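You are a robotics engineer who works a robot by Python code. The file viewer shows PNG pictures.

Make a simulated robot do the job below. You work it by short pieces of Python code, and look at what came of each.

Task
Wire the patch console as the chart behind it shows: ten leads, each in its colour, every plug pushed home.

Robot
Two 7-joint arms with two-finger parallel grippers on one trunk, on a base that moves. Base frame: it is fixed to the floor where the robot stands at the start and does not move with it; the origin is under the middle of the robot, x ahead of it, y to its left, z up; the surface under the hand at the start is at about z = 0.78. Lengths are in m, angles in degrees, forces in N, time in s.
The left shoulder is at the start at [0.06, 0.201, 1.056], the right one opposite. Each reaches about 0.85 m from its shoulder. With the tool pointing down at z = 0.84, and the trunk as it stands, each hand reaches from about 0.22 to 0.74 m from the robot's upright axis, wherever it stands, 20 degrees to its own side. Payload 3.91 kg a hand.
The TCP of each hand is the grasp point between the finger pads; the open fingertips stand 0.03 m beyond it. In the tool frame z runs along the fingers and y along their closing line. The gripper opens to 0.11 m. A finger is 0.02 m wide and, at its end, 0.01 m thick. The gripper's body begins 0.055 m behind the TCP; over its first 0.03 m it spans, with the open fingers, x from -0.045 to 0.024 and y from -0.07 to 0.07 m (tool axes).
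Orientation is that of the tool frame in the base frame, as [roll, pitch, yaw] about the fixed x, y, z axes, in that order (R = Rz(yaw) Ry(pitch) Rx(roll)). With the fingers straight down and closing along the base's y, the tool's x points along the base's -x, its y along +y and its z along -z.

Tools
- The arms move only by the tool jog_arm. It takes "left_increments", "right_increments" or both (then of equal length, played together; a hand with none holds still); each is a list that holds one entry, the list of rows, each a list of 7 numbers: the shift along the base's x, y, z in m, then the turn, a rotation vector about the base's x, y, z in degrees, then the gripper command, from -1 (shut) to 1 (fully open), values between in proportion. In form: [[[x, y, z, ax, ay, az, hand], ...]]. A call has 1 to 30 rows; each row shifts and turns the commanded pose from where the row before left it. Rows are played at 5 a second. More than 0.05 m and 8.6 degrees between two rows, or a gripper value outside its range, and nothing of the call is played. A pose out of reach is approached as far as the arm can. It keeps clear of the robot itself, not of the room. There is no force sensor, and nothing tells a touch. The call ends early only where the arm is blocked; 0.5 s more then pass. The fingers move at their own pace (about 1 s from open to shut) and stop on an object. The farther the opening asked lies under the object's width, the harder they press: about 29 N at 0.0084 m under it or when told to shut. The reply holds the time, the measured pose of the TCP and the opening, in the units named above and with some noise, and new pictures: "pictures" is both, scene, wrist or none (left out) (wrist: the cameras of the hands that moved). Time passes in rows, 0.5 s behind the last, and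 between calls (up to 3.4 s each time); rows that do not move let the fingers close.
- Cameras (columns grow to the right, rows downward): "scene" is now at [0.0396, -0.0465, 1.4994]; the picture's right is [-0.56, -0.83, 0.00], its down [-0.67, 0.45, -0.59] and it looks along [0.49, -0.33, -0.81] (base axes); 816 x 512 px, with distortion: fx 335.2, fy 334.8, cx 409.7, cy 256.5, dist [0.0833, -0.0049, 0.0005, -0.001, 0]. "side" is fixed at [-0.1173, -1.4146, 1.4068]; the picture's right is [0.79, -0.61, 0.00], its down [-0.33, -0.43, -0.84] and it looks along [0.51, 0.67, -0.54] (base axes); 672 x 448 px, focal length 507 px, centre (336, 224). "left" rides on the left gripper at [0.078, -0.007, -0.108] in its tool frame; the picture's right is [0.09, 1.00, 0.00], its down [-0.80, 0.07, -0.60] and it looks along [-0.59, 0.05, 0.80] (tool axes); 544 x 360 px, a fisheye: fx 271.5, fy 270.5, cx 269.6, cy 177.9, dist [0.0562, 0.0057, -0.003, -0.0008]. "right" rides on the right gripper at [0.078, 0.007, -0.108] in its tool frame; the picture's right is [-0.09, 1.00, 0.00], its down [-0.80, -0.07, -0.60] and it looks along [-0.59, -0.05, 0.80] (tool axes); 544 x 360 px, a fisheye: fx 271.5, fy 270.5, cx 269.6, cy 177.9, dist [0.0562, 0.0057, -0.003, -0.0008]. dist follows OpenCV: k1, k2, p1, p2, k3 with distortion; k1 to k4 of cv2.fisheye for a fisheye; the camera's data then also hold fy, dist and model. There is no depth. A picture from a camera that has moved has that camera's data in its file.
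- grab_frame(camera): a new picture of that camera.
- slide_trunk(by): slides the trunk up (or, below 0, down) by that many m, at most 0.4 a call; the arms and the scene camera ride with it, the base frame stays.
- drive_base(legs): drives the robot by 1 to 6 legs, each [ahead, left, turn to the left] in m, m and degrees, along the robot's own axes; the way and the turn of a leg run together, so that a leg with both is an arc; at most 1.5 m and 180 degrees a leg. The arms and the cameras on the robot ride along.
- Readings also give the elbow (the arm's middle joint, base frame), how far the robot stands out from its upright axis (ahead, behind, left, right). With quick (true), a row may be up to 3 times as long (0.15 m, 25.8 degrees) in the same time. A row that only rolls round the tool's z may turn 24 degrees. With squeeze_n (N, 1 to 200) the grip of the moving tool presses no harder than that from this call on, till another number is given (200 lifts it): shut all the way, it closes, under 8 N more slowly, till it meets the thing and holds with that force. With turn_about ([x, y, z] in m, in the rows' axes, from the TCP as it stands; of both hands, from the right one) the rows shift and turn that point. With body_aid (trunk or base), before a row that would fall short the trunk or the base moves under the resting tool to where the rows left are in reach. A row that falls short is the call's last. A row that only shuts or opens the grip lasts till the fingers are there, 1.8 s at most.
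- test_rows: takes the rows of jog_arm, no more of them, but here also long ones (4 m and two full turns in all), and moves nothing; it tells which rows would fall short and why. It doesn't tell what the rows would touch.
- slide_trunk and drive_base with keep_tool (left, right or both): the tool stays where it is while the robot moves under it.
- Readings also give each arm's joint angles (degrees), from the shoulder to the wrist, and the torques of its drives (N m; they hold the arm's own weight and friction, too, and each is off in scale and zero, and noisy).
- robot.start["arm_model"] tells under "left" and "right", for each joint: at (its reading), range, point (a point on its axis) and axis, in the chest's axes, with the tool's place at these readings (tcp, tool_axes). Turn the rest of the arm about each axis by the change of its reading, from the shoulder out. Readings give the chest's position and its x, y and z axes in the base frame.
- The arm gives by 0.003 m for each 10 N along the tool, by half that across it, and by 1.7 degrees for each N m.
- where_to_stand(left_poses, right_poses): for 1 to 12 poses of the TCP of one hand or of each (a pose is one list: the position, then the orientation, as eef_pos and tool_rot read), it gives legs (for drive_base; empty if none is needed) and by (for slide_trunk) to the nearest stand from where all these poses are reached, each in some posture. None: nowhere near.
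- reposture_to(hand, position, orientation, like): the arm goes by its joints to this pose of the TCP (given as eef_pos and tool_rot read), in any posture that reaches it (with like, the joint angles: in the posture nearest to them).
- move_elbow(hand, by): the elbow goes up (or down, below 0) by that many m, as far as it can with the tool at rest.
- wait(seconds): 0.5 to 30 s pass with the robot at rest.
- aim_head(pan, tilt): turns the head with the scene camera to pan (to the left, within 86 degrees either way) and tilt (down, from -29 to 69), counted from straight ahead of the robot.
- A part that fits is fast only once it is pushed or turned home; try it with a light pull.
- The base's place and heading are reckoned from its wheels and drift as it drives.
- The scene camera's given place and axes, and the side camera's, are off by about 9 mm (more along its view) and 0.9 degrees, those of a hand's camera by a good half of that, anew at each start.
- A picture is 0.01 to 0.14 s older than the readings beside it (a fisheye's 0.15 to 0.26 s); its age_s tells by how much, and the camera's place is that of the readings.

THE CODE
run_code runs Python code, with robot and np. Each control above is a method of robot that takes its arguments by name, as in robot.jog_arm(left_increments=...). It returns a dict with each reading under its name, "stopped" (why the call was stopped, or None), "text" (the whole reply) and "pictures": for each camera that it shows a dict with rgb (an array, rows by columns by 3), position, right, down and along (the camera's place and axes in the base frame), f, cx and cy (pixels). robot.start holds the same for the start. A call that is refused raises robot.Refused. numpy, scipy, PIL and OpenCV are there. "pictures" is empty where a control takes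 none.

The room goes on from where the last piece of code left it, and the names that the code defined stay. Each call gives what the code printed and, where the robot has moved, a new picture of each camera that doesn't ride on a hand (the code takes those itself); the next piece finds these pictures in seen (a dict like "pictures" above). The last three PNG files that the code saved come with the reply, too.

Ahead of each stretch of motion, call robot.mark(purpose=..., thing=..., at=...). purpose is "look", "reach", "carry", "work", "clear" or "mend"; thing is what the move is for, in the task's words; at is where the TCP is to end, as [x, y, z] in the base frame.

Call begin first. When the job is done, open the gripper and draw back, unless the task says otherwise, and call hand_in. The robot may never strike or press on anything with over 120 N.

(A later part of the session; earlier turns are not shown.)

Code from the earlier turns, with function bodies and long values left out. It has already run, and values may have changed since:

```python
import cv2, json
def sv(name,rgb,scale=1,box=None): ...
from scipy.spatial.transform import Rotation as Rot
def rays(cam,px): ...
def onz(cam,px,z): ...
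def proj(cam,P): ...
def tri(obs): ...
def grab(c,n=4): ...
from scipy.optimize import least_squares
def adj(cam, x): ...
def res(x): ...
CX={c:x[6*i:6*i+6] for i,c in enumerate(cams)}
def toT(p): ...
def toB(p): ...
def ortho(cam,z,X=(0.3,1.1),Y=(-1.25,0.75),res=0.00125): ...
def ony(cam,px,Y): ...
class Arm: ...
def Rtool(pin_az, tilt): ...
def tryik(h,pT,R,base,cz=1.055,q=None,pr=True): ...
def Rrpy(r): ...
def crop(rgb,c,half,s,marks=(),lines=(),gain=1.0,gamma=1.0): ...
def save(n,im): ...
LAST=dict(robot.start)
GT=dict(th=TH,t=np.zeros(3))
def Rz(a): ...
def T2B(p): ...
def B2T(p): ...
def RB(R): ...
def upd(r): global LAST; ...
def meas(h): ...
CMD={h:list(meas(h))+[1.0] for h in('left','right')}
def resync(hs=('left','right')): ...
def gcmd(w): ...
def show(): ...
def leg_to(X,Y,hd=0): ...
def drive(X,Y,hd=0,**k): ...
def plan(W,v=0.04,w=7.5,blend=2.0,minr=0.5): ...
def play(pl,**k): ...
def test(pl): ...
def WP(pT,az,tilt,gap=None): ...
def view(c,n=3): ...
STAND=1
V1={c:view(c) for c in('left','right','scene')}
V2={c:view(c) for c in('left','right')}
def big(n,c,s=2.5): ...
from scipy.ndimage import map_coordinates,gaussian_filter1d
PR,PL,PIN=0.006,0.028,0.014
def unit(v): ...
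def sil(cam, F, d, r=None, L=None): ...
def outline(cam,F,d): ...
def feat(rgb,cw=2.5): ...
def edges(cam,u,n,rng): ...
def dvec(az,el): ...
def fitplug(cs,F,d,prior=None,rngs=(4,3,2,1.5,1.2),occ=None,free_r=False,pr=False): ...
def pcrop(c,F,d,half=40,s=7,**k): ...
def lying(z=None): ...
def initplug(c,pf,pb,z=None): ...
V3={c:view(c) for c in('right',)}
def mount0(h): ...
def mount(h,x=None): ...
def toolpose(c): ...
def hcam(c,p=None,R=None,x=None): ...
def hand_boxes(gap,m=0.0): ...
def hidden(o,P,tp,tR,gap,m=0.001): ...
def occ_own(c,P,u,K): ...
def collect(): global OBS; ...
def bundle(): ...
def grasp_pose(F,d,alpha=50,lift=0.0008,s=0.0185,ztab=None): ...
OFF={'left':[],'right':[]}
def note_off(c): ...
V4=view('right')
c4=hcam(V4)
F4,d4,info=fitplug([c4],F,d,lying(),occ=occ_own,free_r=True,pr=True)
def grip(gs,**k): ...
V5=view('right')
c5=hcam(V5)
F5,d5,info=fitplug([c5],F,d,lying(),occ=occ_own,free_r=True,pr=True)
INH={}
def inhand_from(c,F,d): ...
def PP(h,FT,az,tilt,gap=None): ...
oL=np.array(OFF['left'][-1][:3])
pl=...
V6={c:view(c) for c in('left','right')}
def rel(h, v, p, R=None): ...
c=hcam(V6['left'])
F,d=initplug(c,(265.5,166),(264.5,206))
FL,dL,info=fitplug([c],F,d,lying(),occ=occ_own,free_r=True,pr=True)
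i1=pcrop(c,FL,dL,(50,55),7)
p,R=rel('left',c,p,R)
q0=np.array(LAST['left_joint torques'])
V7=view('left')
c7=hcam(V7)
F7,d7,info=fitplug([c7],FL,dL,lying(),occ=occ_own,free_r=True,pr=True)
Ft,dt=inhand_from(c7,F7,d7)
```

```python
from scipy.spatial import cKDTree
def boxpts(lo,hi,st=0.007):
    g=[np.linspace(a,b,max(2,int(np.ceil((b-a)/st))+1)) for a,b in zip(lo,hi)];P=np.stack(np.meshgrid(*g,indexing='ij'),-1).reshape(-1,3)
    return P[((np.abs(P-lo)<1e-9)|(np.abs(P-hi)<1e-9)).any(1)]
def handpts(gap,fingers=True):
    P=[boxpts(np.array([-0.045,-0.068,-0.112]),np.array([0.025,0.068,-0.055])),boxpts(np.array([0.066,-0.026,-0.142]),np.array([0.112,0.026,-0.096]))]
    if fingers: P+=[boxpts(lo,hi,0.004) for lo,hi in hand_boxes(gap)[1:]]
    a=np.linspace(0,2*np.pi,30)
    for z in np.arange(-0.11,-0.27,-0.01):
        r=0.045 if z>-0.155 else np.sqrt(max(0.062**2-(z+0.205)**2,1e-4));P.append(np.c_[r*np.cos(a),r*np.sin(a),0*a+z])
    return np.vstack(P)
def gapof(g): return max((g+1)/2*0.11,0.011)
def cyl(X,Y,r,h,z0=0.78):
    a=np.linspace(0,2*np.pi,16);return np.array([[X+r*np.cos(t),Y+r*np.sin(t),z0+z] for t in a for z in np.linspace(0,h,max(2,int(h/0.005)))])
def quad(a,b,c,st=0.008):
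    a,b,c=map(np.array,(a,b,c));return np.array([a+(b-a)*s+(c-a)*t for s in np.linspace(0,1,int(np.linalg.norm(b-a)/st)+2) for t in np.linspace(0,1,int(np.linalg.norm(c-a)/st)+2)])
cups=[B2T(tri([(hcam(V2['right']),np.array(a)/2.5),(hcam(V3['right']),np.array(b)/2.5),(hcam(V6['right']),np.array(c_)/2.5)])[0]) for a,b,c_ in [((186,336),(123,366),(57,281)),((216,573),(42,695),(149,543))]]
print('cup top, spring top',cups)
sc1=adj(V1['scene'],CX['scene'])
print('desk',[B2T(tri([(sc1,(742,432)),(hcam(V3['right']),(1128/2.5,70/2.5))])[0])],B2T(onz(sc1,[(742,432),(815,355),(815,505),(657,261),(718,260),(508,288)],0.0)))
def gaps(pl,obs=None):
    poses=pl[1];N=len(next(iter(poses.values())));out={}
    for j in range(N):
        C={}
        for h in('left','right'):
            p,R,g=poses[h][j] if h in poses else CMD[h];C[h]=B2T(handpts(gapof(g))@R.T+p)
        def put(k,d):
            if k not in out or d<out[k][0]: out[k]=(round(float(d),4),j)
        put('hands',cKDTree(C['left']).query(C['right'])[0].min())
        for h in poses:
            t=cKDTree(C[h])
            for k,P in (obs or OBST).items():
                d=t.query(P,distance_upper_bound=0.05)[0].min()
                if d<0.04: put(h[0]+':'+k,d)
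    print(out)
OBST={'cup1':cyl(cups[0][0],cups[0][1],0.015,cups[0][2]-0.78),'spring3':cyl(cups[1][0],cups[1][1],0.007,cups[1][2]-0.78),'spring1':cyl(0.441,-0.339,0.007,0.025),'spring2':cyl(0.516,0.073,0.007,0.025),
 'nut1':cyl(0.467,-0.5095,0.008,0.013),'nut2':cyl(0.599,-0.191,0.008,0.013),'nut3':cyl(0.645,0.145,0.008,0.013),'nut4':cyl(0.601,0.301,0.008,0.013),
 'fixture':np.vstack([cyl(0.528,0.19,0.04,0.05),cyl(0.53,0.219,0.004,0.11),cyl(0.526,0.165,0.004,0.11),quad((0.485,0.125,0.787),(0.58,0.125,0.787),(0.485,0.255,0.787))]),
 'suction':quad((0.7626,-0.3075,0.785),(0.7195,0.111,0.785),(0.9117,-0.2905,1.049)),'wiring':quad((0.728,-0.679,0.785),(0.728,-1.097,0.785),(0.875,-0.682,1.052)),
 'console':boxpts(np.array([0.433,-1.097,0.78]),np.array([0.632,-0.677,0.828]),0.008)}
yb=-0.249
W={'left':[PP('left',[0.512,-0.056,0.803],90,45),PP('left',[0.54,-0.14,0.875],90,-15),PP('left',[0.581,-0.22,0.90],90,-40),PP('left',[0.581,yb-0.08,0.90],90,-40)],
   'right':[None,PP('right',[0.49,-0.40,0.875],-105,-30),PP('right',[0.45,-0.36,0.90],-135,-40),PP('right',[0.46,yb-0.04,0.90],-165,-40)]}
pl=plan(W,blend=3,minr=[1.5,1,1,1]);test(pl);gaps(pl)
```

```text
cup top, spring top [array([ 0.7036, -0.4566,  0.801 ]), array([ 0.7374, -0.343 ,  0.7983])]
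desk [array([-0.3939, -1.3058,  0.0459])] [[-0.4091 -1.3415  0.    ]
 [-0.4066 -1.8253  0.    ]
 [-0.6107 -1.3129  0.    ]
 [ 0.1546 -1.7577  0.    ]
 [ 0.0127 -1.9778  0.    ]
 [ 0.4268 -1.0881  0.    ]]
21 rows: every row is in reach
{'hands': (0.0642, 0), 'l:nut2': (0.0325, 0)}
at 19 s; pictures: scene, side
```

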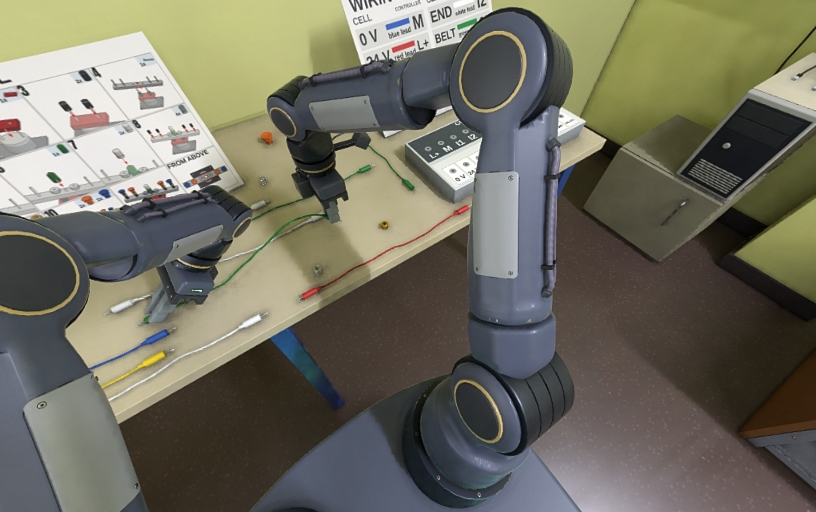

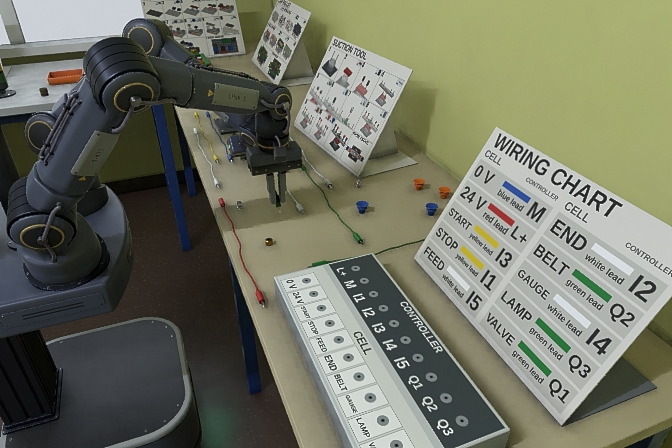

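```python
SK=lambda j:np.array([0.5815,-0.711-0.0391*j,0.828]);SC=lambda i:np.array([0.4852,-0.711-0.0391*i,0.828])
robot.mark(purpose='carry',thing='green lead to LAMP and Q3',at=[float(a) for a in PP('right',SC(8)+[0,0,0.02],-165,-40)[0]])
r=play(pl);show()
V8={c:view(c) for c in('left','right')}
big('a.png',V8['left']);big('b.png',V8['right']);save('c.png',crop(grab('side',3)['rgb'],(230,130),110,4))
```

```text
left T [ 0.5806 -0.3059  0.9322] dev mm [-0.4  1.9 -0.9] deg [0.3  0.08 0.04] gap 0.0104 q [-8.2, 51.0, 24.3, 60.0, -0.4, 64.0, -67.5]
right T [ 0.4374 -0.2931  0.9339] dev mm [-1.6  1.5  0.4] deg [ 0.25 -0.04  0.09] gap 0.0108 q [-21.3, 11.4, 15.0, 120.2, -61.1, 34.3, 61.7]
t 23.5 base T [-0.0035 -0.2488] 0.4 chest z 0.9152
at 23 s; pictures: scene, side, a.png, b.png, c.png
```

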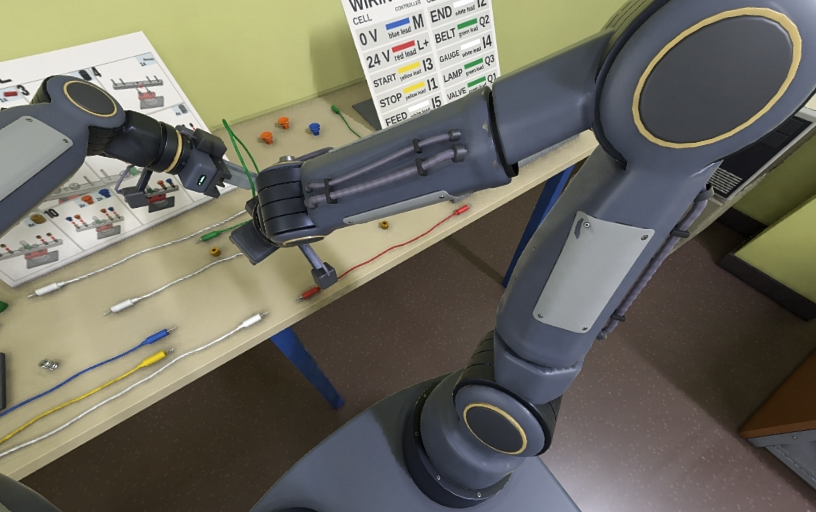

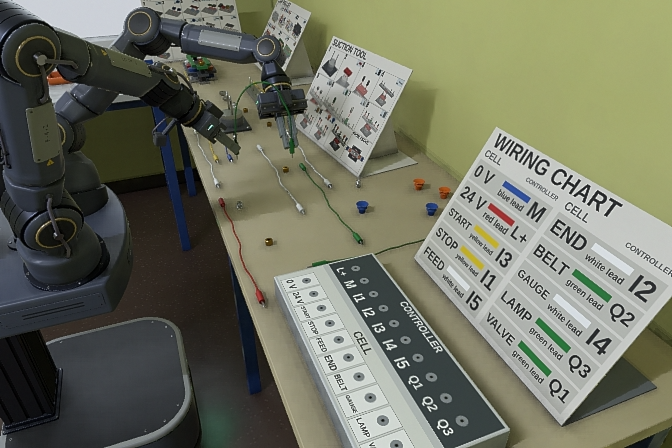

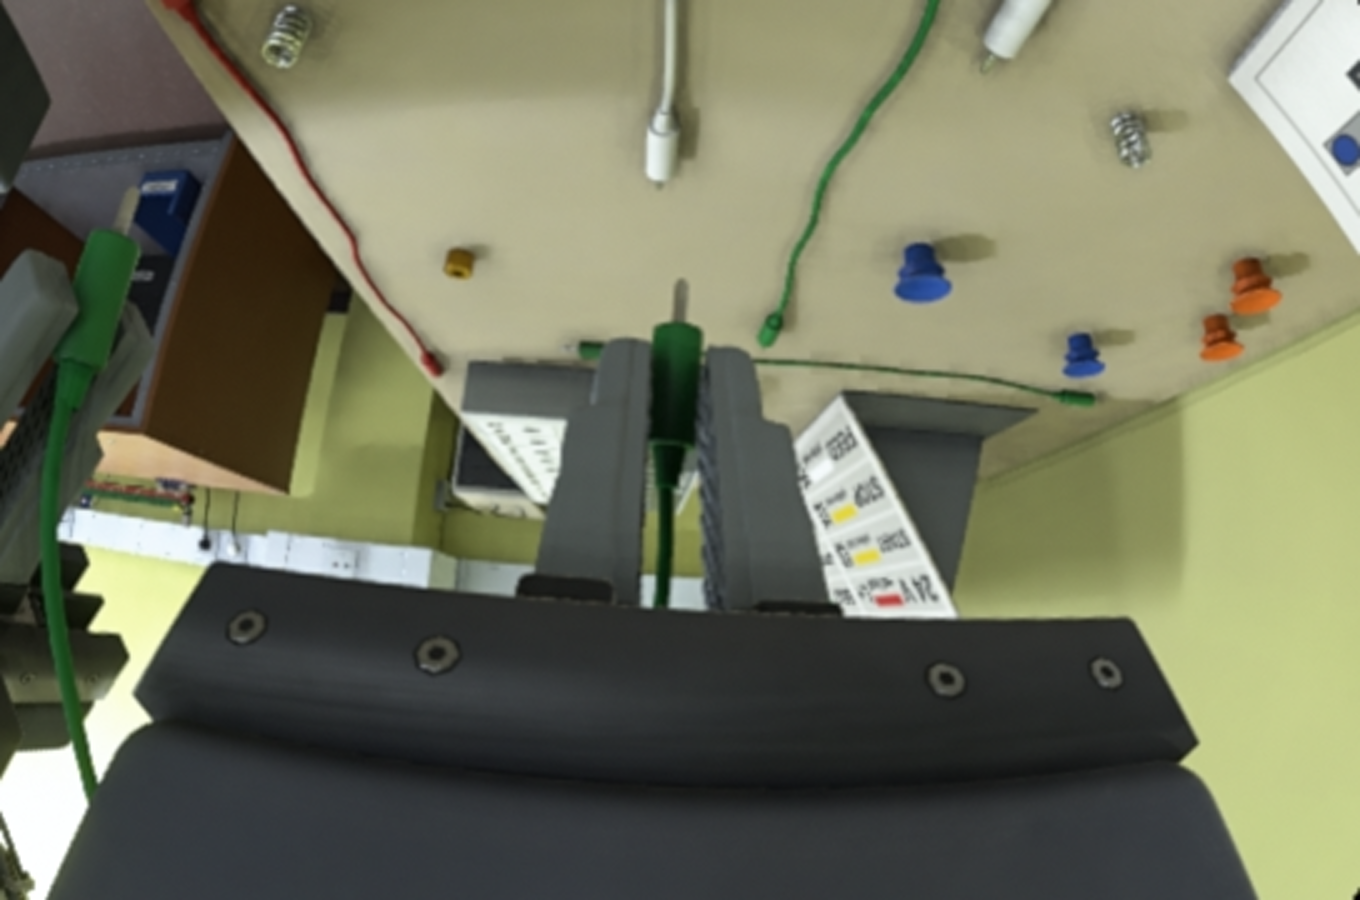

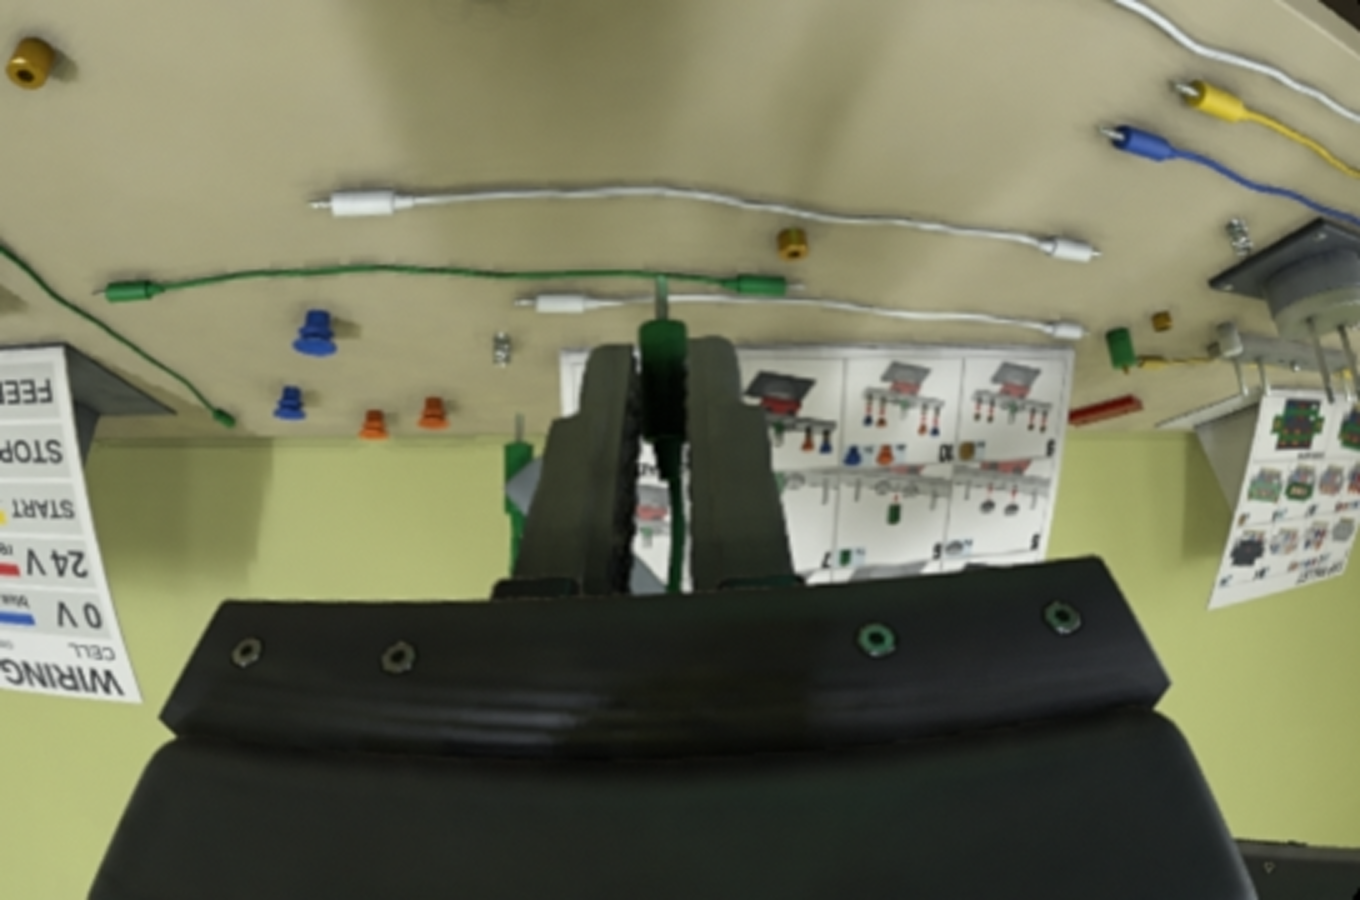

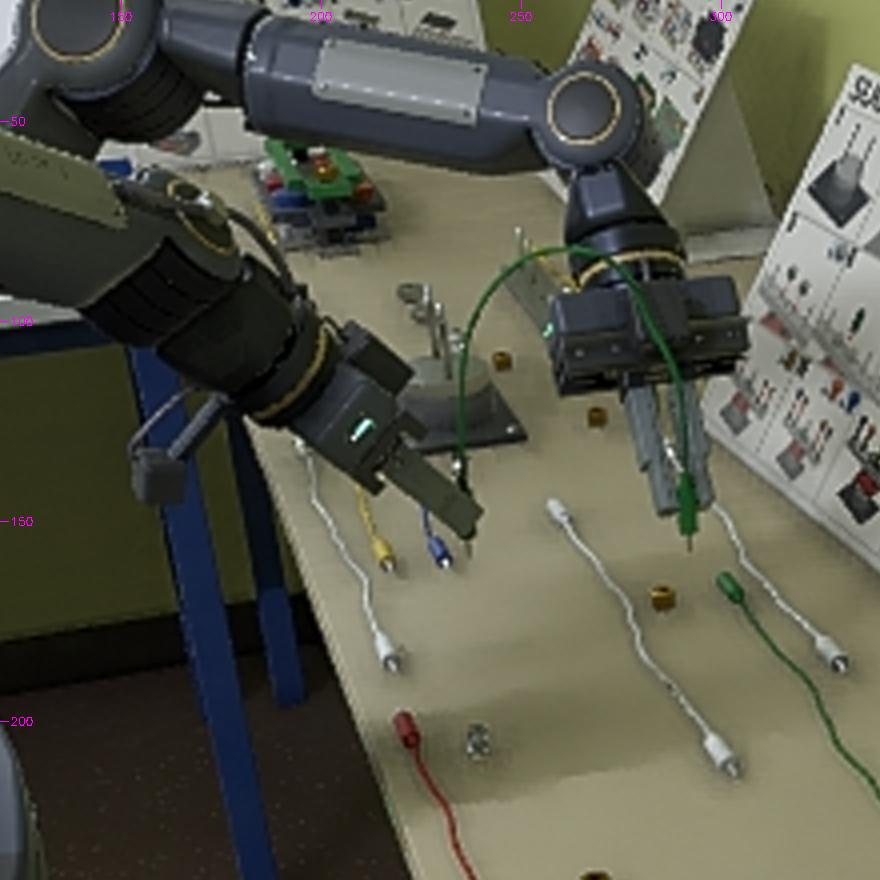

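```python
def drive(X,Y,hd=0,**k):
    b0=LAST['robot x, y, heading']
    r=upd(robot.drive_base(legs=[leg_to(X,Y,hd)],**k));b1=LAST['robot x, y, heading']
    Q=Rz(np.radians(b1[2]-b0[2]))
    for h in CMD:
        CMD[h][0]=Q@(CMD[h][0]-[b0[0],b0[1],0])+[b1[0],b1[1],0];CMD[h][1]=Q@CMD[h][1]
    global STAND;STAND+=1
    return r
r=drive(0.0,-0.975);show()
V9={c:view(c) for c in('left','right','side')}
big('a.png',V9['left']);big('b.png',V9['right']);big('c.png',V9['side'],2)
```

```text
left T [ 0.5809 -1.0427  0.9319] dev mm [-4.6 -0.8 -1.2] deg [ 0.3   0.07 -0.06] gap 0.0104 q [-8.1, 51.0, 24.3, 60.0, -0.4, 64.0, -67.6]
right T [ 0.4395 -1.03    0.9351] dev mm [-4.2 -2.3  1.6] deg [ 0.12  0.14 -0.07] gap 0.0108 q [-21.2, 11.4, 15.0, 120.1, -60.8, 34.2, 61.4]
t 27.5 base T [ 0.0014 -0.9789] 0.0 chest z 0.9146
at 28 s; pictures: scene, side, a.png, b.png, c.png
```

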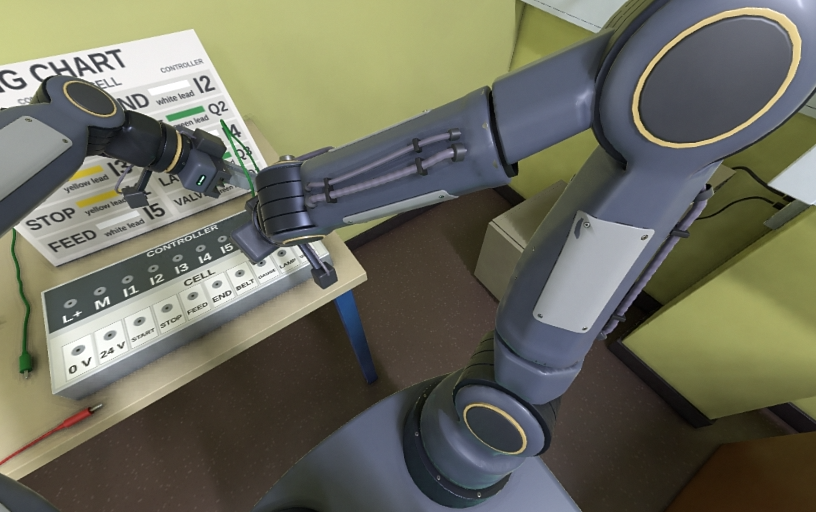

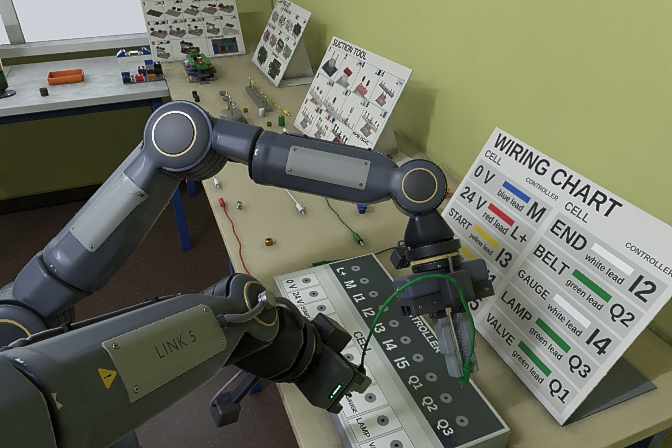

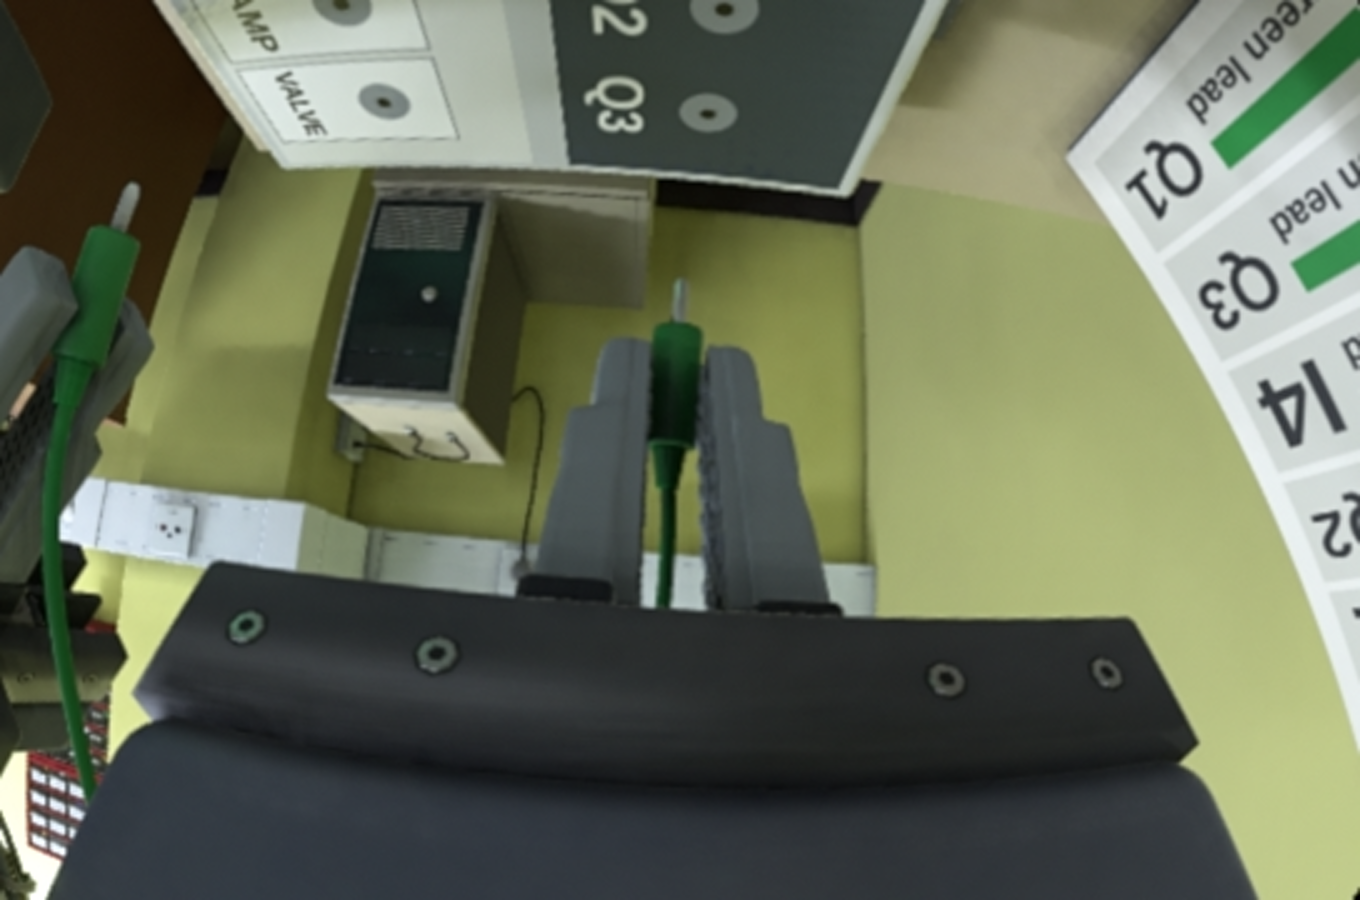

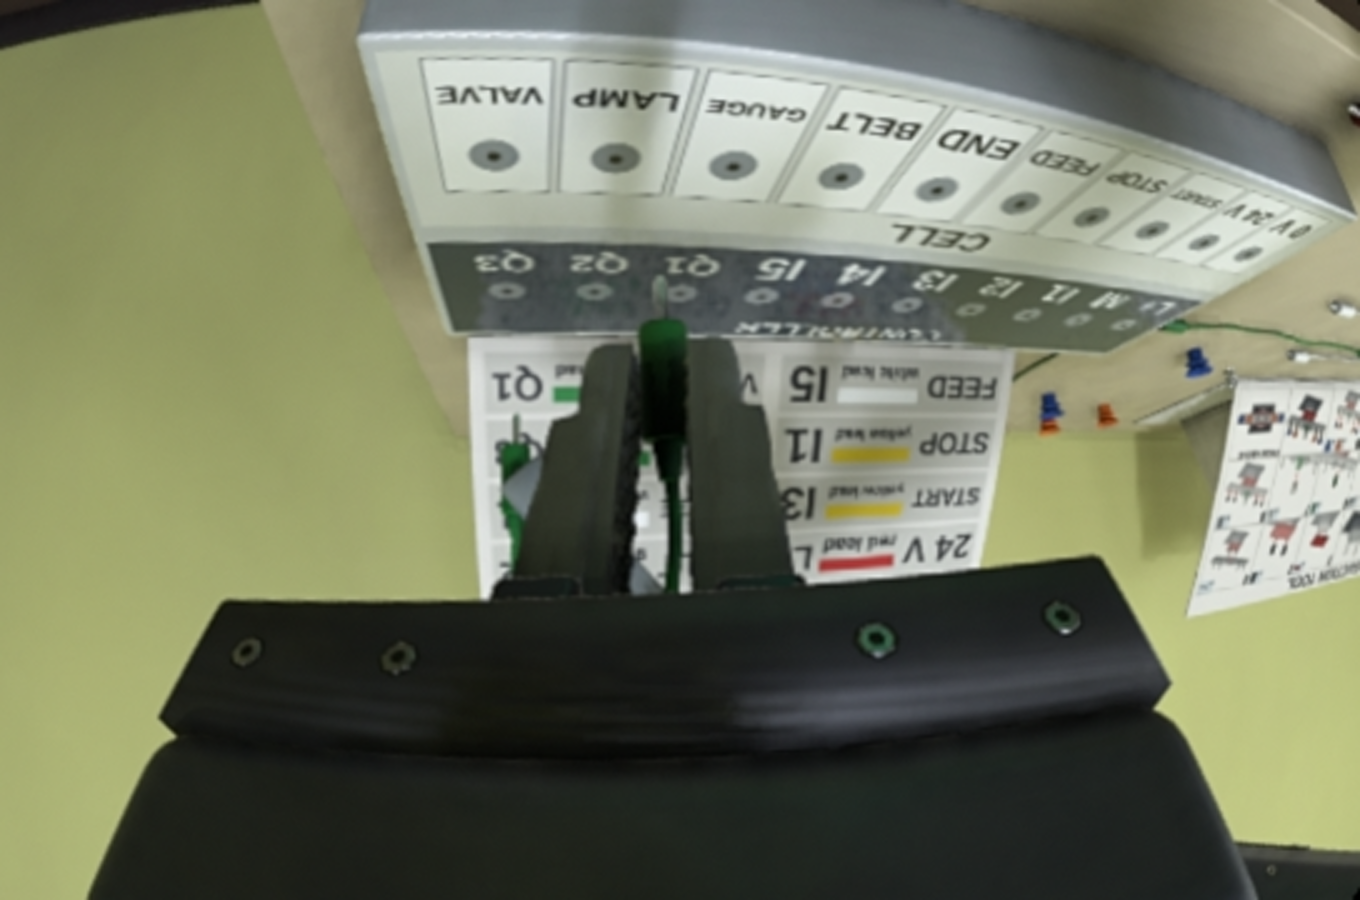

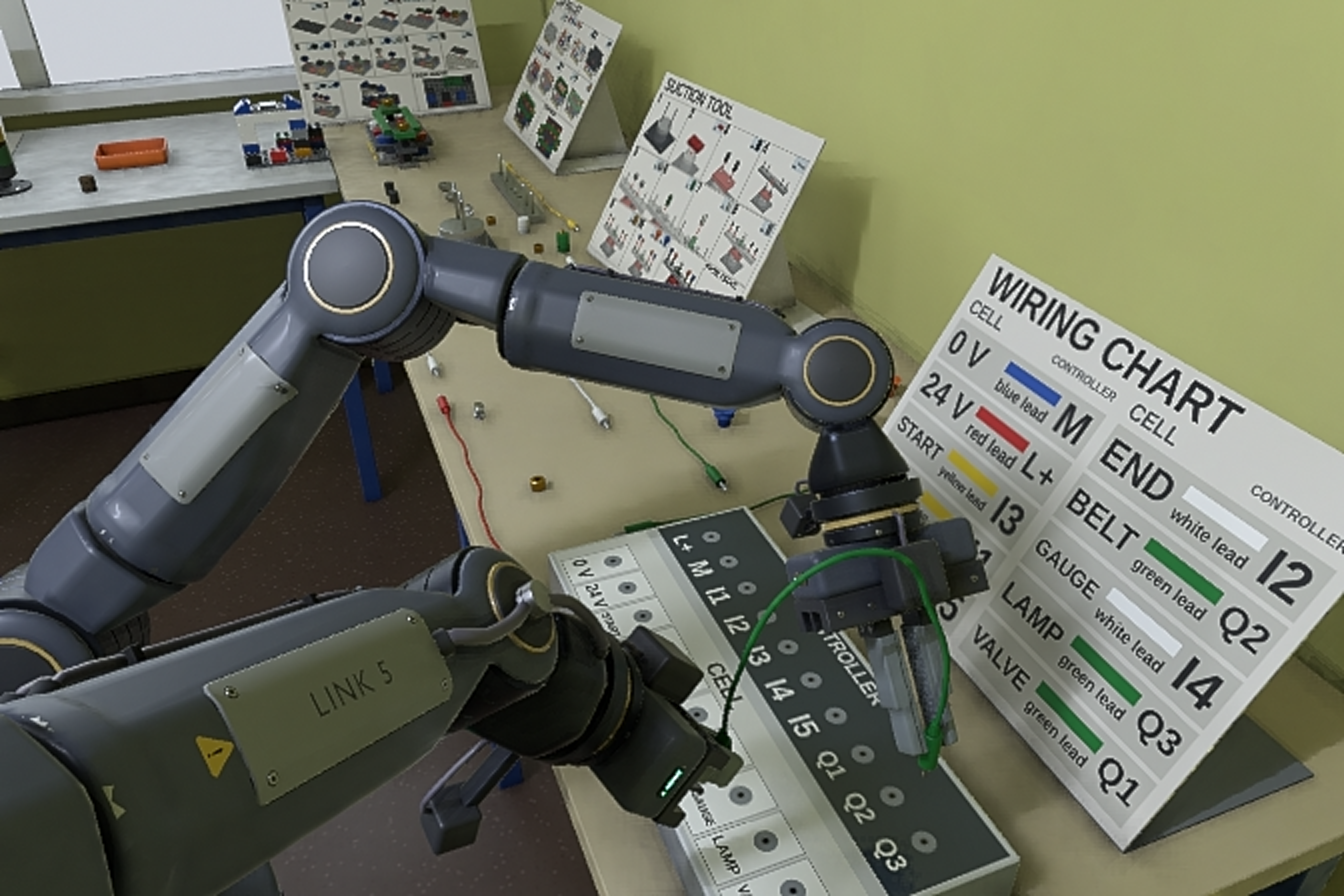

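```python
GRID=dict(x0=0.4852,dx=0.0963,y0=-0.711,dy=0.0391,z=0.828,r=0.0085)
def sock(k,G=None):
    G=G or GRID;return np.array([G['x0']+(G['dx'] if k[0]=='K' else 0),G['y0']-G['dy']*int(k[1]),G['z']])
ALLS=[a+str(i) for a in'CK' for i in range(10)];FULL={}
def camT(c):
    # the same camera, in the table frame
    o=dict(c);Q=Rz(GT['th'])
    o['position']=B2T(c['position'])
    for k in('right','down','along'):o[k]=c[k]@Q
    if 'tp' in c:o['tp']=B2T(c['tp']);o['tR']=Q.T@c['tR']
    if 'ft' not in o:o['ft']=feat(o['rgb'])
    return o
def movecam(c,x,about=None):
    o=dict(c);Q=Rot.from_rotvec(np.radians(x[3:6])).as_matrix();a=c.get('tp',c['position']) if about is None else about
    o['position']=a+Q@(c['position']-a)+x[:3]*1e-3
    for k in('right','down','along'):o[k]=Q@c[k]
    if 'tp' in c:o['tp']=a+Q@(c['tp']-a)+x[:3]*1e-3;o['tR']=Q@c['tR']
    return o
ANG=np.linspace(0,2*np.pi,20,endpoint=False);CIRC=np.c_[np.cos(ANG),np.sin(ANG),0*ANG];CIRC2=np.c_[np.cos(ANG+.01),np.sin(ANG+.01),0*ANG]
def ringpts(c,ks,others=(),G=None):
    G=G or GRID;P=[];Q=[];K=[]
    for k in ks:
        s=sock(k,G);v=s-c['position']
        if v@c['along']<0.25*np.linalg.norm(v): continue
        p=s+G['r']*CIRC;u=proj(c,p);H,W=c['rgb'].shape[:2]
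        if np.ptp(u,axis=0).min()<4.5: continue
        ok=(u[:,0]>3)&(u[:,1]>3)&(u[:,0]<W-4)&(u[:,1]<H-4)
        for o in ([c] if 'tp' in c else [])+list(others): ok&=~hidden(c['position'],p,o['tp'],o['tR'],o['gap'],0.002)
        for i in np.where(ok)[0]: P.append(i);K.append(k)
    return np.array(P,int),K
def ringxyz(I,K,G=None,dr=(0,0),C=CIRC):
    G=G or GRID;S={k:sock(k,G) for k in set(K)}
    return np.array([S[k] for k in K])+np.array([G['r']+dr[k[0]=='K'] for k in K])[:,None]*C[I]
def coarse(c,I,K,span=0.012):
    g=cv2.GaussianBlur(c['ft'][...,0],(0,0),0.8);gx=cv2.Sobel(g,cv2.CV_32F,1,0);gy=cv2.Sobel(g,cv2.CV_32F,0,1)
    P=ringxyz(I,K);u=proj(c,P);n=unit(proj(c,ringxyz(I,K,dr=(1e-4,1e-4)))-u);t=unit(proj(c,ringxyz(I,K,C=CIRC2))-u);n2=np.c_[-t[:,1],t[:,0]];n2*=np.sign((n*n2).sum(1))[:,None]
    sg=np.array([1 if k[0]=='C' else -1 for k in K]);best=(-1e9,)
    for dx in np.arange(-span,span+1e-9,0.001):
        for dy in np.arange(-span,span+1e-9,0.001):
            u=proj(c,P-[dx,dy,0]);s=(sg*(map_coordinates(gx,u.T[::-1],order=1)*n2[:,0]+map_coordinates(gy,u.T[::-1],order=1)*n2[:,1])).clip(-150,150).mean()
            if s>best[0]:best=(s,dx,dy)
    return np.array([best[1]*1e3,best[2]*1e3,0,0,0,0.])
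def fitconsole(c,others=(),span=0.012,sp=(8,8,1.5,0.2,0.2,0.4),pr=True):
    ks=[k for k in ALLS if k not in FULL];I,K=ringpts(c,ks,others);x=np.r_[coarse(c,I,K,span) if span else np.zeros(6),0,0]
    for rng in(3,2,1.5,1.2):
        o=movecam(c,x);I,K=ringpts(o,ks,others);u=proj(o,ringxyz(I,K,dr=x[6:]*1e-3));t=unit(proj(o,ringxyz(I,K,dr=x[6:]*1e-3,C=CIRC2))-u);n=np.c_[-t[:,1],t[:,0]]
        off,st=edges(o,u,n,rng);w=np.clip((st-3)/12,0,1);e=u+off[:,None]*n
        def f(x):
            q=((proj(movecam(c,x),ringxyz(I,K,dr=x[6:]*1e-3))-e)*n).sum(1)/(0.25*rng)
            return np.r_[0.7*w*np.sign(q)*np.sqrt(np.log1p(q*q)),x[:6]/np.array(sp),x[6:]/0.3]
        s=least_squares(f,x);x=s.x
    o=movecam(c,x);q=((proj(o,ringxyz(I,K,dr=x[6:]*1e-3))-e)*n).sum(1);ok=(w>0.3)&(np.abs(q)<0.8)
    o['ring']=(I[ok],[k for k,a in zip(K,ok) if a],e[ok],n[ok]);o['x']=x
    if pr: print(c.get('name'),'fit',np.round(x,2),'n',ok.sum(),'/',len(q),'rms %.2f'%np.sqrt(np.mean(q[ok]**2)),'sd',np.round(np.sqrt(np.diag(np.linalg.inv(s.jac.T@s.jac)))[:6],2))
    return o
def ringlines(c): return [proj(c,sock(k)+GRID['r']*np.vstack([CIRC,CIRC[:1]])) for k in ALLS if (sock(k)-c['position'])@c['along']>0.03]
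cl=fitconsole(camT(hcam(V9['left'])));cr=fitconsole(camT(hcam(V9['right'])))
save('a.png',crop(cl['rgb'],(220,40),(110,45),7,lines=ringlines(cl),marks=cl['ring'][2]))
save('b.png',crop(cr['rgb'],(345,90),(170,55),5,lines=ringlines(cr),marks=cr['ring'][2]))
save('c.png',np.hstack([crop(cl['rgb'],(283,45),20,16),crop(cl['rgb'],(154,41),20,16)]))
```

```text
Traceback (most recent call last):
  File "code24", line 58, in <module>
    cl=fitconsole(camT(hcam(V9['left'])));cr=fitconsole(camT(hcam(V9['right'])))
  File "code24", line 47, in fitconsole
    o=movecam(c,x);I,K=ringpts(o,ks,others);u=proj(o,ringxyz(I,K,dr=x[6:]*1e-3));t=unit(proj(o,ringxyz(I,K,dr=x[6:]*1e-3,C=CIRC2))-u);n=np.c_[-t[:,1],t[:,0]]
                                                     ~~~~~~~^^^^^^^^^^^^^^^^^^^
  File "code24", line 34, in ringxyz
    return np.array([S[k] for k in K])+np.array([G['r']+dr[k[0]=='K'] for k in K])[:,None]*C[I]
                                       ~~~~~~~~^^^^^^^^^^^^^^^^^^^^^^^^^^^^^^^^^^^
ValueError: setting an array element with a sequence. The requested array has an inhomogeneous shape after 1 dimensions. The detected shape was (58,) + inhomogeneous part.
at 28 s; pictures: none, as the robot has not moved
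```

```python
def ringxyz(I,K,G=None,dr=(0,0),C=CIRC):
    G=G or GRID;S={k:sock(k,G) for k in set(K)}
    return np.array([S[k] for k in K])+np.array([G['r']+dr[int(k[0]=='K')] for k in K])[:,None]*C[I]
cl=fitconsole(camT(hcam(V9['left'])));cr=fitconsole(camT(hcam(V9['right'])))
save('a.png',crop(cl['rgb'],(220,40),(110,45),7,lines=ringlines(cl),marks=cl['ring'][2]))
save('b.png',crop(cr['rgb'],(345,90),(170,55),5,lines=ringlines(cr),marks=cr['ring'][2]))
save('c.png',np.hstack([crop(cl['rgb'],(283,45),20,16),crop(cl['rgb'],(154,41),20,16)]))
```

```text
left fit [-4.35  6.52  3.64 -0.08  0.03 -0.28 -0.45 -0.31] n 58 / 58 rms 0.10 sd [0.32 0.39 0.29 0.16 0.14 0.14]
right fit [-5.69  7.38  1.49 -0.04 -0.1  -0.65 -0.58 -0.47] n 377 / 380 rms 0.18 sd [0.19 0.12 0.16 0.03 0.05 0.04]
at 28 s; pictures: a.png, b.png, c.png
```

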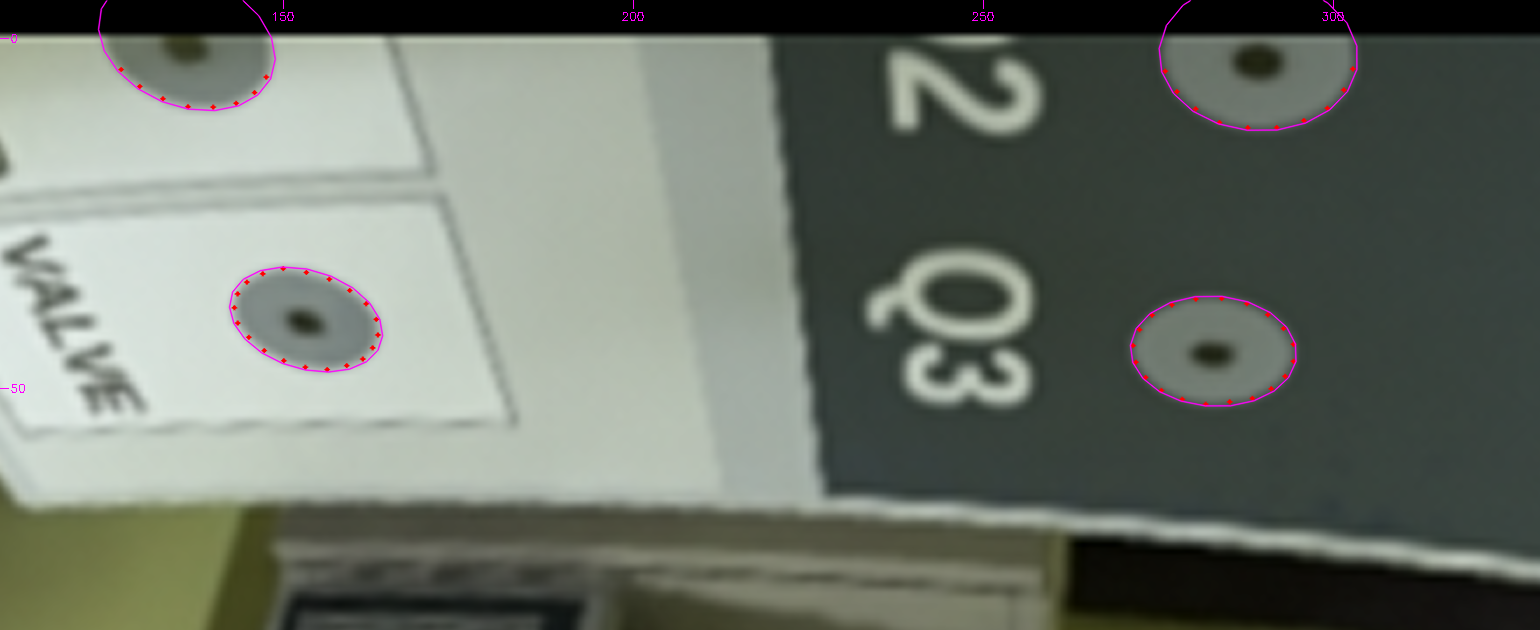

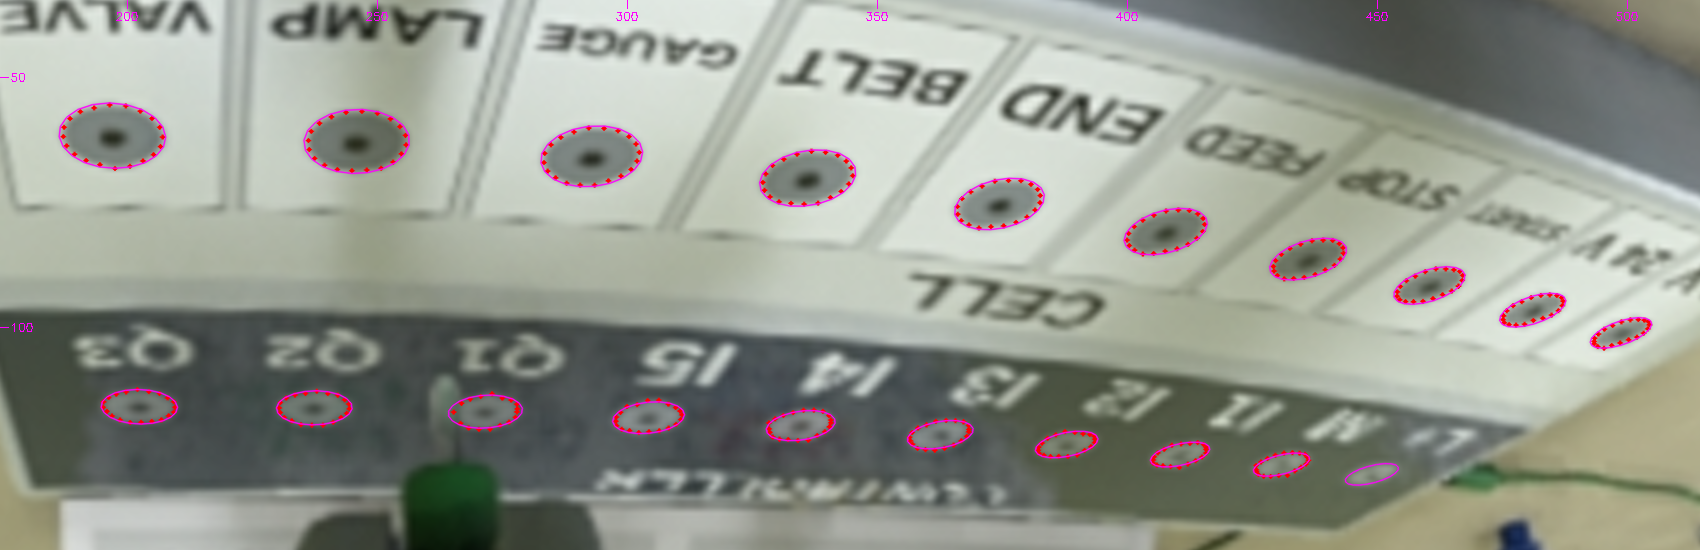

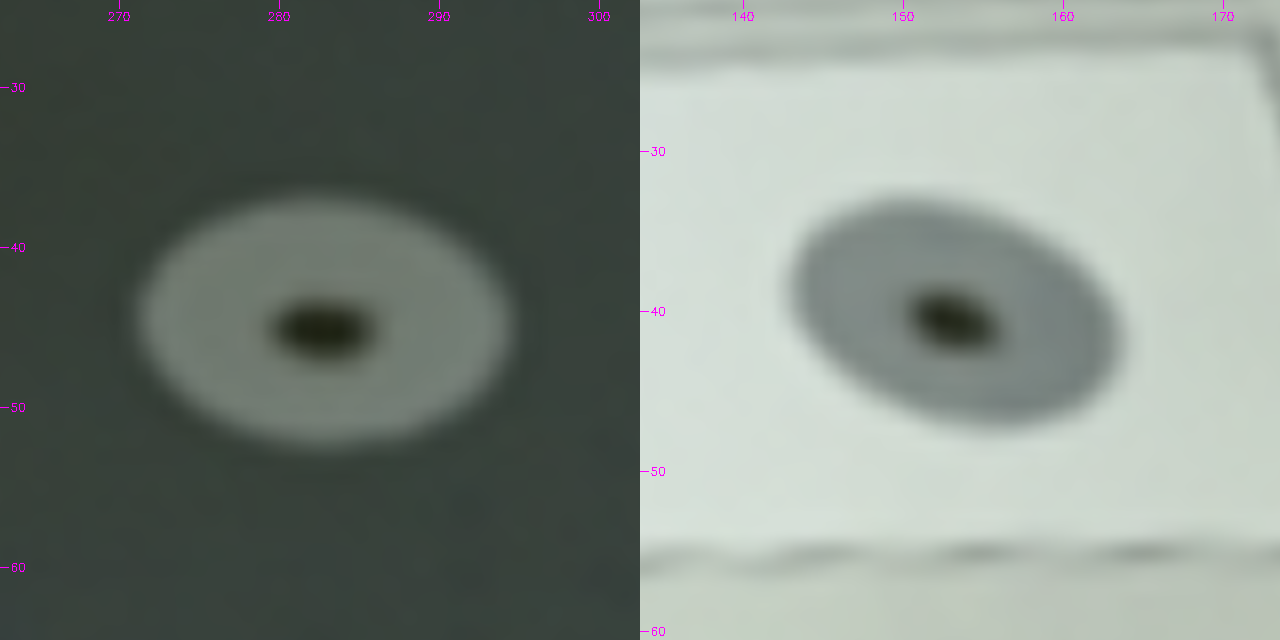

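```python
GRID['r']=0.0081;PR=0.0058;PL=0.0278;RPIN=0.0019
def sil2(cam,F,d,dr=0.0):
    v=cam['position']-F;ax=v@d;e1=v-ax*d;D=np.linalg.norm(e1);e1/=D;e2=np.cross(d,e1);r=PR+dr;ph=np.arccos(r/D)
    ts=np.linspace(0.001,PL-0.0015,15);tp=-np.linspace(0.0045,0.0095,5);tc=PL+np.array([0.003,0.005,0.0065]);af=np.radians([-62,-48,-34,-22,22,34,48,62]);ar=np.radians([-55,-42,-25,0,25,42,55])
    rc=0.0033-(tc-PL)*0.11+dr
    T=np.r_[ts,ts,0*af,0*ar+PL,tp,tp,tc,tc];A=np.r_[0*ts+ph,0*ts-ph,af,ar,0*tp+1.56,0*tp-1.56,0*tc+1.55,0*tc-1.55]
    Rr=np.r_[0*ts+r,0*ts+r,0*af+r,0*ar+r,0*tp+RPIN,0*tp+RPIN,rc,rc];K=np.r_[[0]*30,[1]*8,[2]*7,[3]*10,[4]*6]
    g=lambda T,A:F-T[:,None]*d+Rr[:,None]*(np.cos(A)[:,None]*e1+np.sin(A)[:,None]*e2)
    rim=(K==1)|(K==2)
    return g(T,A),g(T+1e-4*~rim,A+0.01*rim),K
def plug_of(c,Ft,dt): return c['tp']+c['tR']@Ft,c['tR']@dt
def inh(I0,y):
    Ft,dt=I0;n=np.cross([0,1,0],dt);n=unit(n)
    return Ft+1e-3*(y[0]*dt+y[1]*n+y[2]*np.array([0,1,0])),unit(dt+np.radians(y[3])*n+np.radians(y[4])*np.array([0,1,0]))
def joint(V,held=('left','right'),span=0.012,free_grid=False,ip=(1.5,0.8,0.4,2.0,0.6),pr=True,update=True,rngs=(3,2,1.5,1.2),cross=True):
    hs=[h for h in('left','right') if h in V];C0={h:camT(hcam(V[h])) for h in hs};ks=[k for k in ALLS if k not in FULL]
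    piv=np.mean([C0[h]['tp'] for h in hs],0)
    # x: 0-3 shared shift/turn, 3 z, 4-5 grid, 6-7 ring bias, then per hand 6 pose, 5 plug, 1 radius bias
    x=np.zeros(8+12*len(hs))
    if span:
        h=hs[-1];x[:2]=coarse(C0[h],*ringpts(C0[h],ks,[C0[o] for o in hs if o!=h]),span)[:2]
    def build(x):
        G=dict(GRID);G['dx']+=x[4]*1e-3;G['dy']+=x[5]*1e-4;G['y0']+=x[5]*5e-4;C={};Pl={}
        for i,h in enumerate(hs):
            y=x[8+12*i:20+12*i];C[h]=movecam(movecam(C0[h],y[:6]),np.array([x[0],x[1],x[3],0,0,x[2]]),piv)
            if h in held: Pl[h]=plug_of(C[h],*inh(INH[h],y[6:11]))+(y[11]*1e-3,)
        return G,C,Pl
    for rng in rngs:
        G,C,Pl=build(x);MR={};MP={}
        for h in hs:
            c=C[h];I,K=ringpts(c,ks,[C[o] for o in hs if o!=h],G)
            if len(I):
                P=ringxyz(I,K,G,x[6:8]*1e-3);u=proj(c,P);t=unit(proj(c,ringxyz(I,K,G,x[6:8]*1e-3,CIRC2))-u);n=np.c_[-t[:,1],t[:,0]]
                off,st=edges(c,u,n,rng);w=np.clip((st-3)/12,0,1)
                segs=[(F+PIN*d,F-0.036*d,F) for F,d,_ in Pl.values()]+[(sock(k),sock(k)+[0,0,0.04],sock(k)) for k in FULL]
                for a,b,m in segs:
                    if (m-c['position'])@c['along']<0.02: continue
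                    L=np.linspace(a,b,30);ul=proj(c,L);rad=np.where((L-m)@unit(b-a)<-0.003,0.0026,0.007)*c['f']/np.linalg.norm(m-c['position'])+1.2
                    w*=~((np.linalg.norm(u[:,None]-ul[None],axis=2)<rad).any(1)&(np.linalg.norm(P-c['position'],axis=1)>np.linalg.norm(m-c['position'])-0.012))
                MR[h]=(I,K,u+off[:,None]*n,n,w)
            for g in Pl:
                if (g!=h and not cross) or (Pl[g][0]-c['position'])@c['along']<0.02: continue
                P,Q,K2=sil2(c,*Pl[g]);u=proj(c,P);t=unit(proj(c,Q)-u);n=np.c_[-t[:,1],t[:,0]];off,st=edges(c,u,n,rng)
                w=np.clip((st-3)/12,0,1)*np.array([1,1,0.5,0.5,0.6])[K2]*(P[:,2]>GRID['z']+0.001)
                for o in hs: w=w*~hidden(c['position'],P,C[o]['tp'],C[o]['tR'],C[o]['gap'],0.0008)
                MP[h,g]=(u+off[:,None]*n,n,w)
        rob=lambda q:np.sign(q)*np.sqrt(np.log1p(q*q))
        def parts(x):
            G,C,Pl=build(x)
            return {h:((proj(C[h],ringxyz(I,K,G,x[6:8]*1e-3))-e)*n).sum(1) for h,(I,K,e,n,w) in MR.items()},{k:((proj(C[k[0]],sil2(C[k[0]],*Pl[k[1]])[0])-e)*n).sum(1) for k,(e,n,w) in MP.items()}
        gs=1.0 if free_grid else 0.001
        sp=np.r_[10,10,0.6,3 if free_grid else 0.7,gs,3*gs,0.3,0.3,np.tile(np.r_[[0.8]*3,[0.15]*3,ip,0.2],len(hs))]
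        def f(x):
            a,b=parts(x)
            return np.concatenate([0.7*MR[h][4]*rob(a[h]/(0.25*rng)) for h in a]+[0.8*MP[k][2]*rob(b[k]/(0.25*rng)) for k in b]+[x/sp])
        s=least_squares(f,x,max_nfev=15,x_scale=np.minimum(sp,1));x=s.x
    G,C,Pl=build(x);a,b=parts(x);sd=np.sqrt(np.diag(np.linalg.inv(s.jac.T@s.jac)))
    st=lambda q,w:'%d/%d %.2f'%(((w>.3)&(abs(q)<.8)).sum(),(w>.3).sum(),np.sqrt(np.mean(np.r_[q[(w>.3)&(abs(q)<.8)]**2,1e-9])))
    if pr:
        print('shared',np.round(x[:8],2),'| rings',{h[0]:st(a[h],MR[h][4]) for h in a},'plugs',{k[0][0]+'>'+k[1][0]:st(b[k],MP[k][2]) for k in b})
        for i,h in enumerate(hs):
            print(' ',h,'pose',np.round(x[8+12*i:14+12*i],2),'plug',np.round(x[14+12*i:20+12*i],2),'sd',np.round(sd[14+12*i:19+12*i],2))
    for h in hs: C[h]['pts']=np.vstack([np.zeros((0,2))]+[MP[k][0][MP[k][2]>.3] for k in MP if k[0]==h]+([MR[h][2][MR[h][4]>.3]] if h in MR else []))
    J=dict(C=C,Pl={h:Pl[h][:2] for h in Pl},x=x,G=G,inh={h:inh(INH[h],x[14+12*i:19+12*i]) for i,h in enumerate(hs) if h in held})
    if update:
        Q=Rz(np.radians(x[2]));sh=np.array([x[0],x[1],0])*1e-3      # p_new = Q(p-piv)+piv+sh
        t=T2B(piv-Q.T@(piv+sh));GT['th']-=np.radians(x[2]);GT['t']=t*[1,1,0]
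    return J
def jpic(J,name='a.png',half=(32,42),s=6.5,rot=True):
    ims=[]
    for h,c in J['C'].items():
        for g,(F,d) in J['Pl'].items():
            im=crop(c['rgb'],proj(c,F+0.002*d)[0],half,s,lines=outline(c,F,d)+ringlines(c),marks=c['pts'],gamma=0.75)
            ims.append(im[::-1,::-1] if rot else im)
    save(name,np.hstack(ims))
J=joint(V9,free_grid=True);jpic(J);print(J['G'],J['Pl'],J['inh'],GT)
```

```text
shared [-4.81  7.09 -0.5   1.83 -0.46 -1.53 -0.2  -0.05] | rings {'l': '58/58 0.14', 'r': '350/350 0.17'} plugs {'l>l': '26/28 0.39', 'l>r': '46/47 0.25', 'r>l': '25/30 0.40', 'r>r': '20/20 0.30'}
  left pose [ 0.22 -0.16  0.94 -0.11  0.09  0.13] plug [1.09 0.01 0.15 0.06 0.12 0.03] sd [0.25 0.45 0.16 0.86 0.37]
  right pose [-0.25  0.21 -0.81 -0.05 -0.07 -0.14] plug [ 1.22  0.07 -0.08  0.85  0.45  0.23] sd [0.21 0.46 0.14 0.68 0.31]
{'x0': 0.4852, 'dx': np.float64(0.0958354673221114), 'y0': np.float64(-0.7117648945189189), 'dy': np.float64(0.03894702109621622), 'z': 0.828, 'r': 0.0081} {'left': (array([ 0.5764, -1.0573,  0.9002]), array([-0.0017,  0.0003, -1.    ])), 'right': (array([ 0.4545, -1.0168,  0.9022]), array([-0.0182,  0.0056, -0.9998]))} {'left': (array([0.0057, 0.0002, 0.0398]), array([0.6408, 0.002 , 0.7677])), 'right': (array([ 0.0058, -0.0001,  0.0405]), array([0.6555, 0.0078, 0.7551]))} {'th': np.float64(-0.2722631251700346), 't': array([-0.0072, -0.0099,  0.    ])}
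at 28 s; pictures: a.png
```

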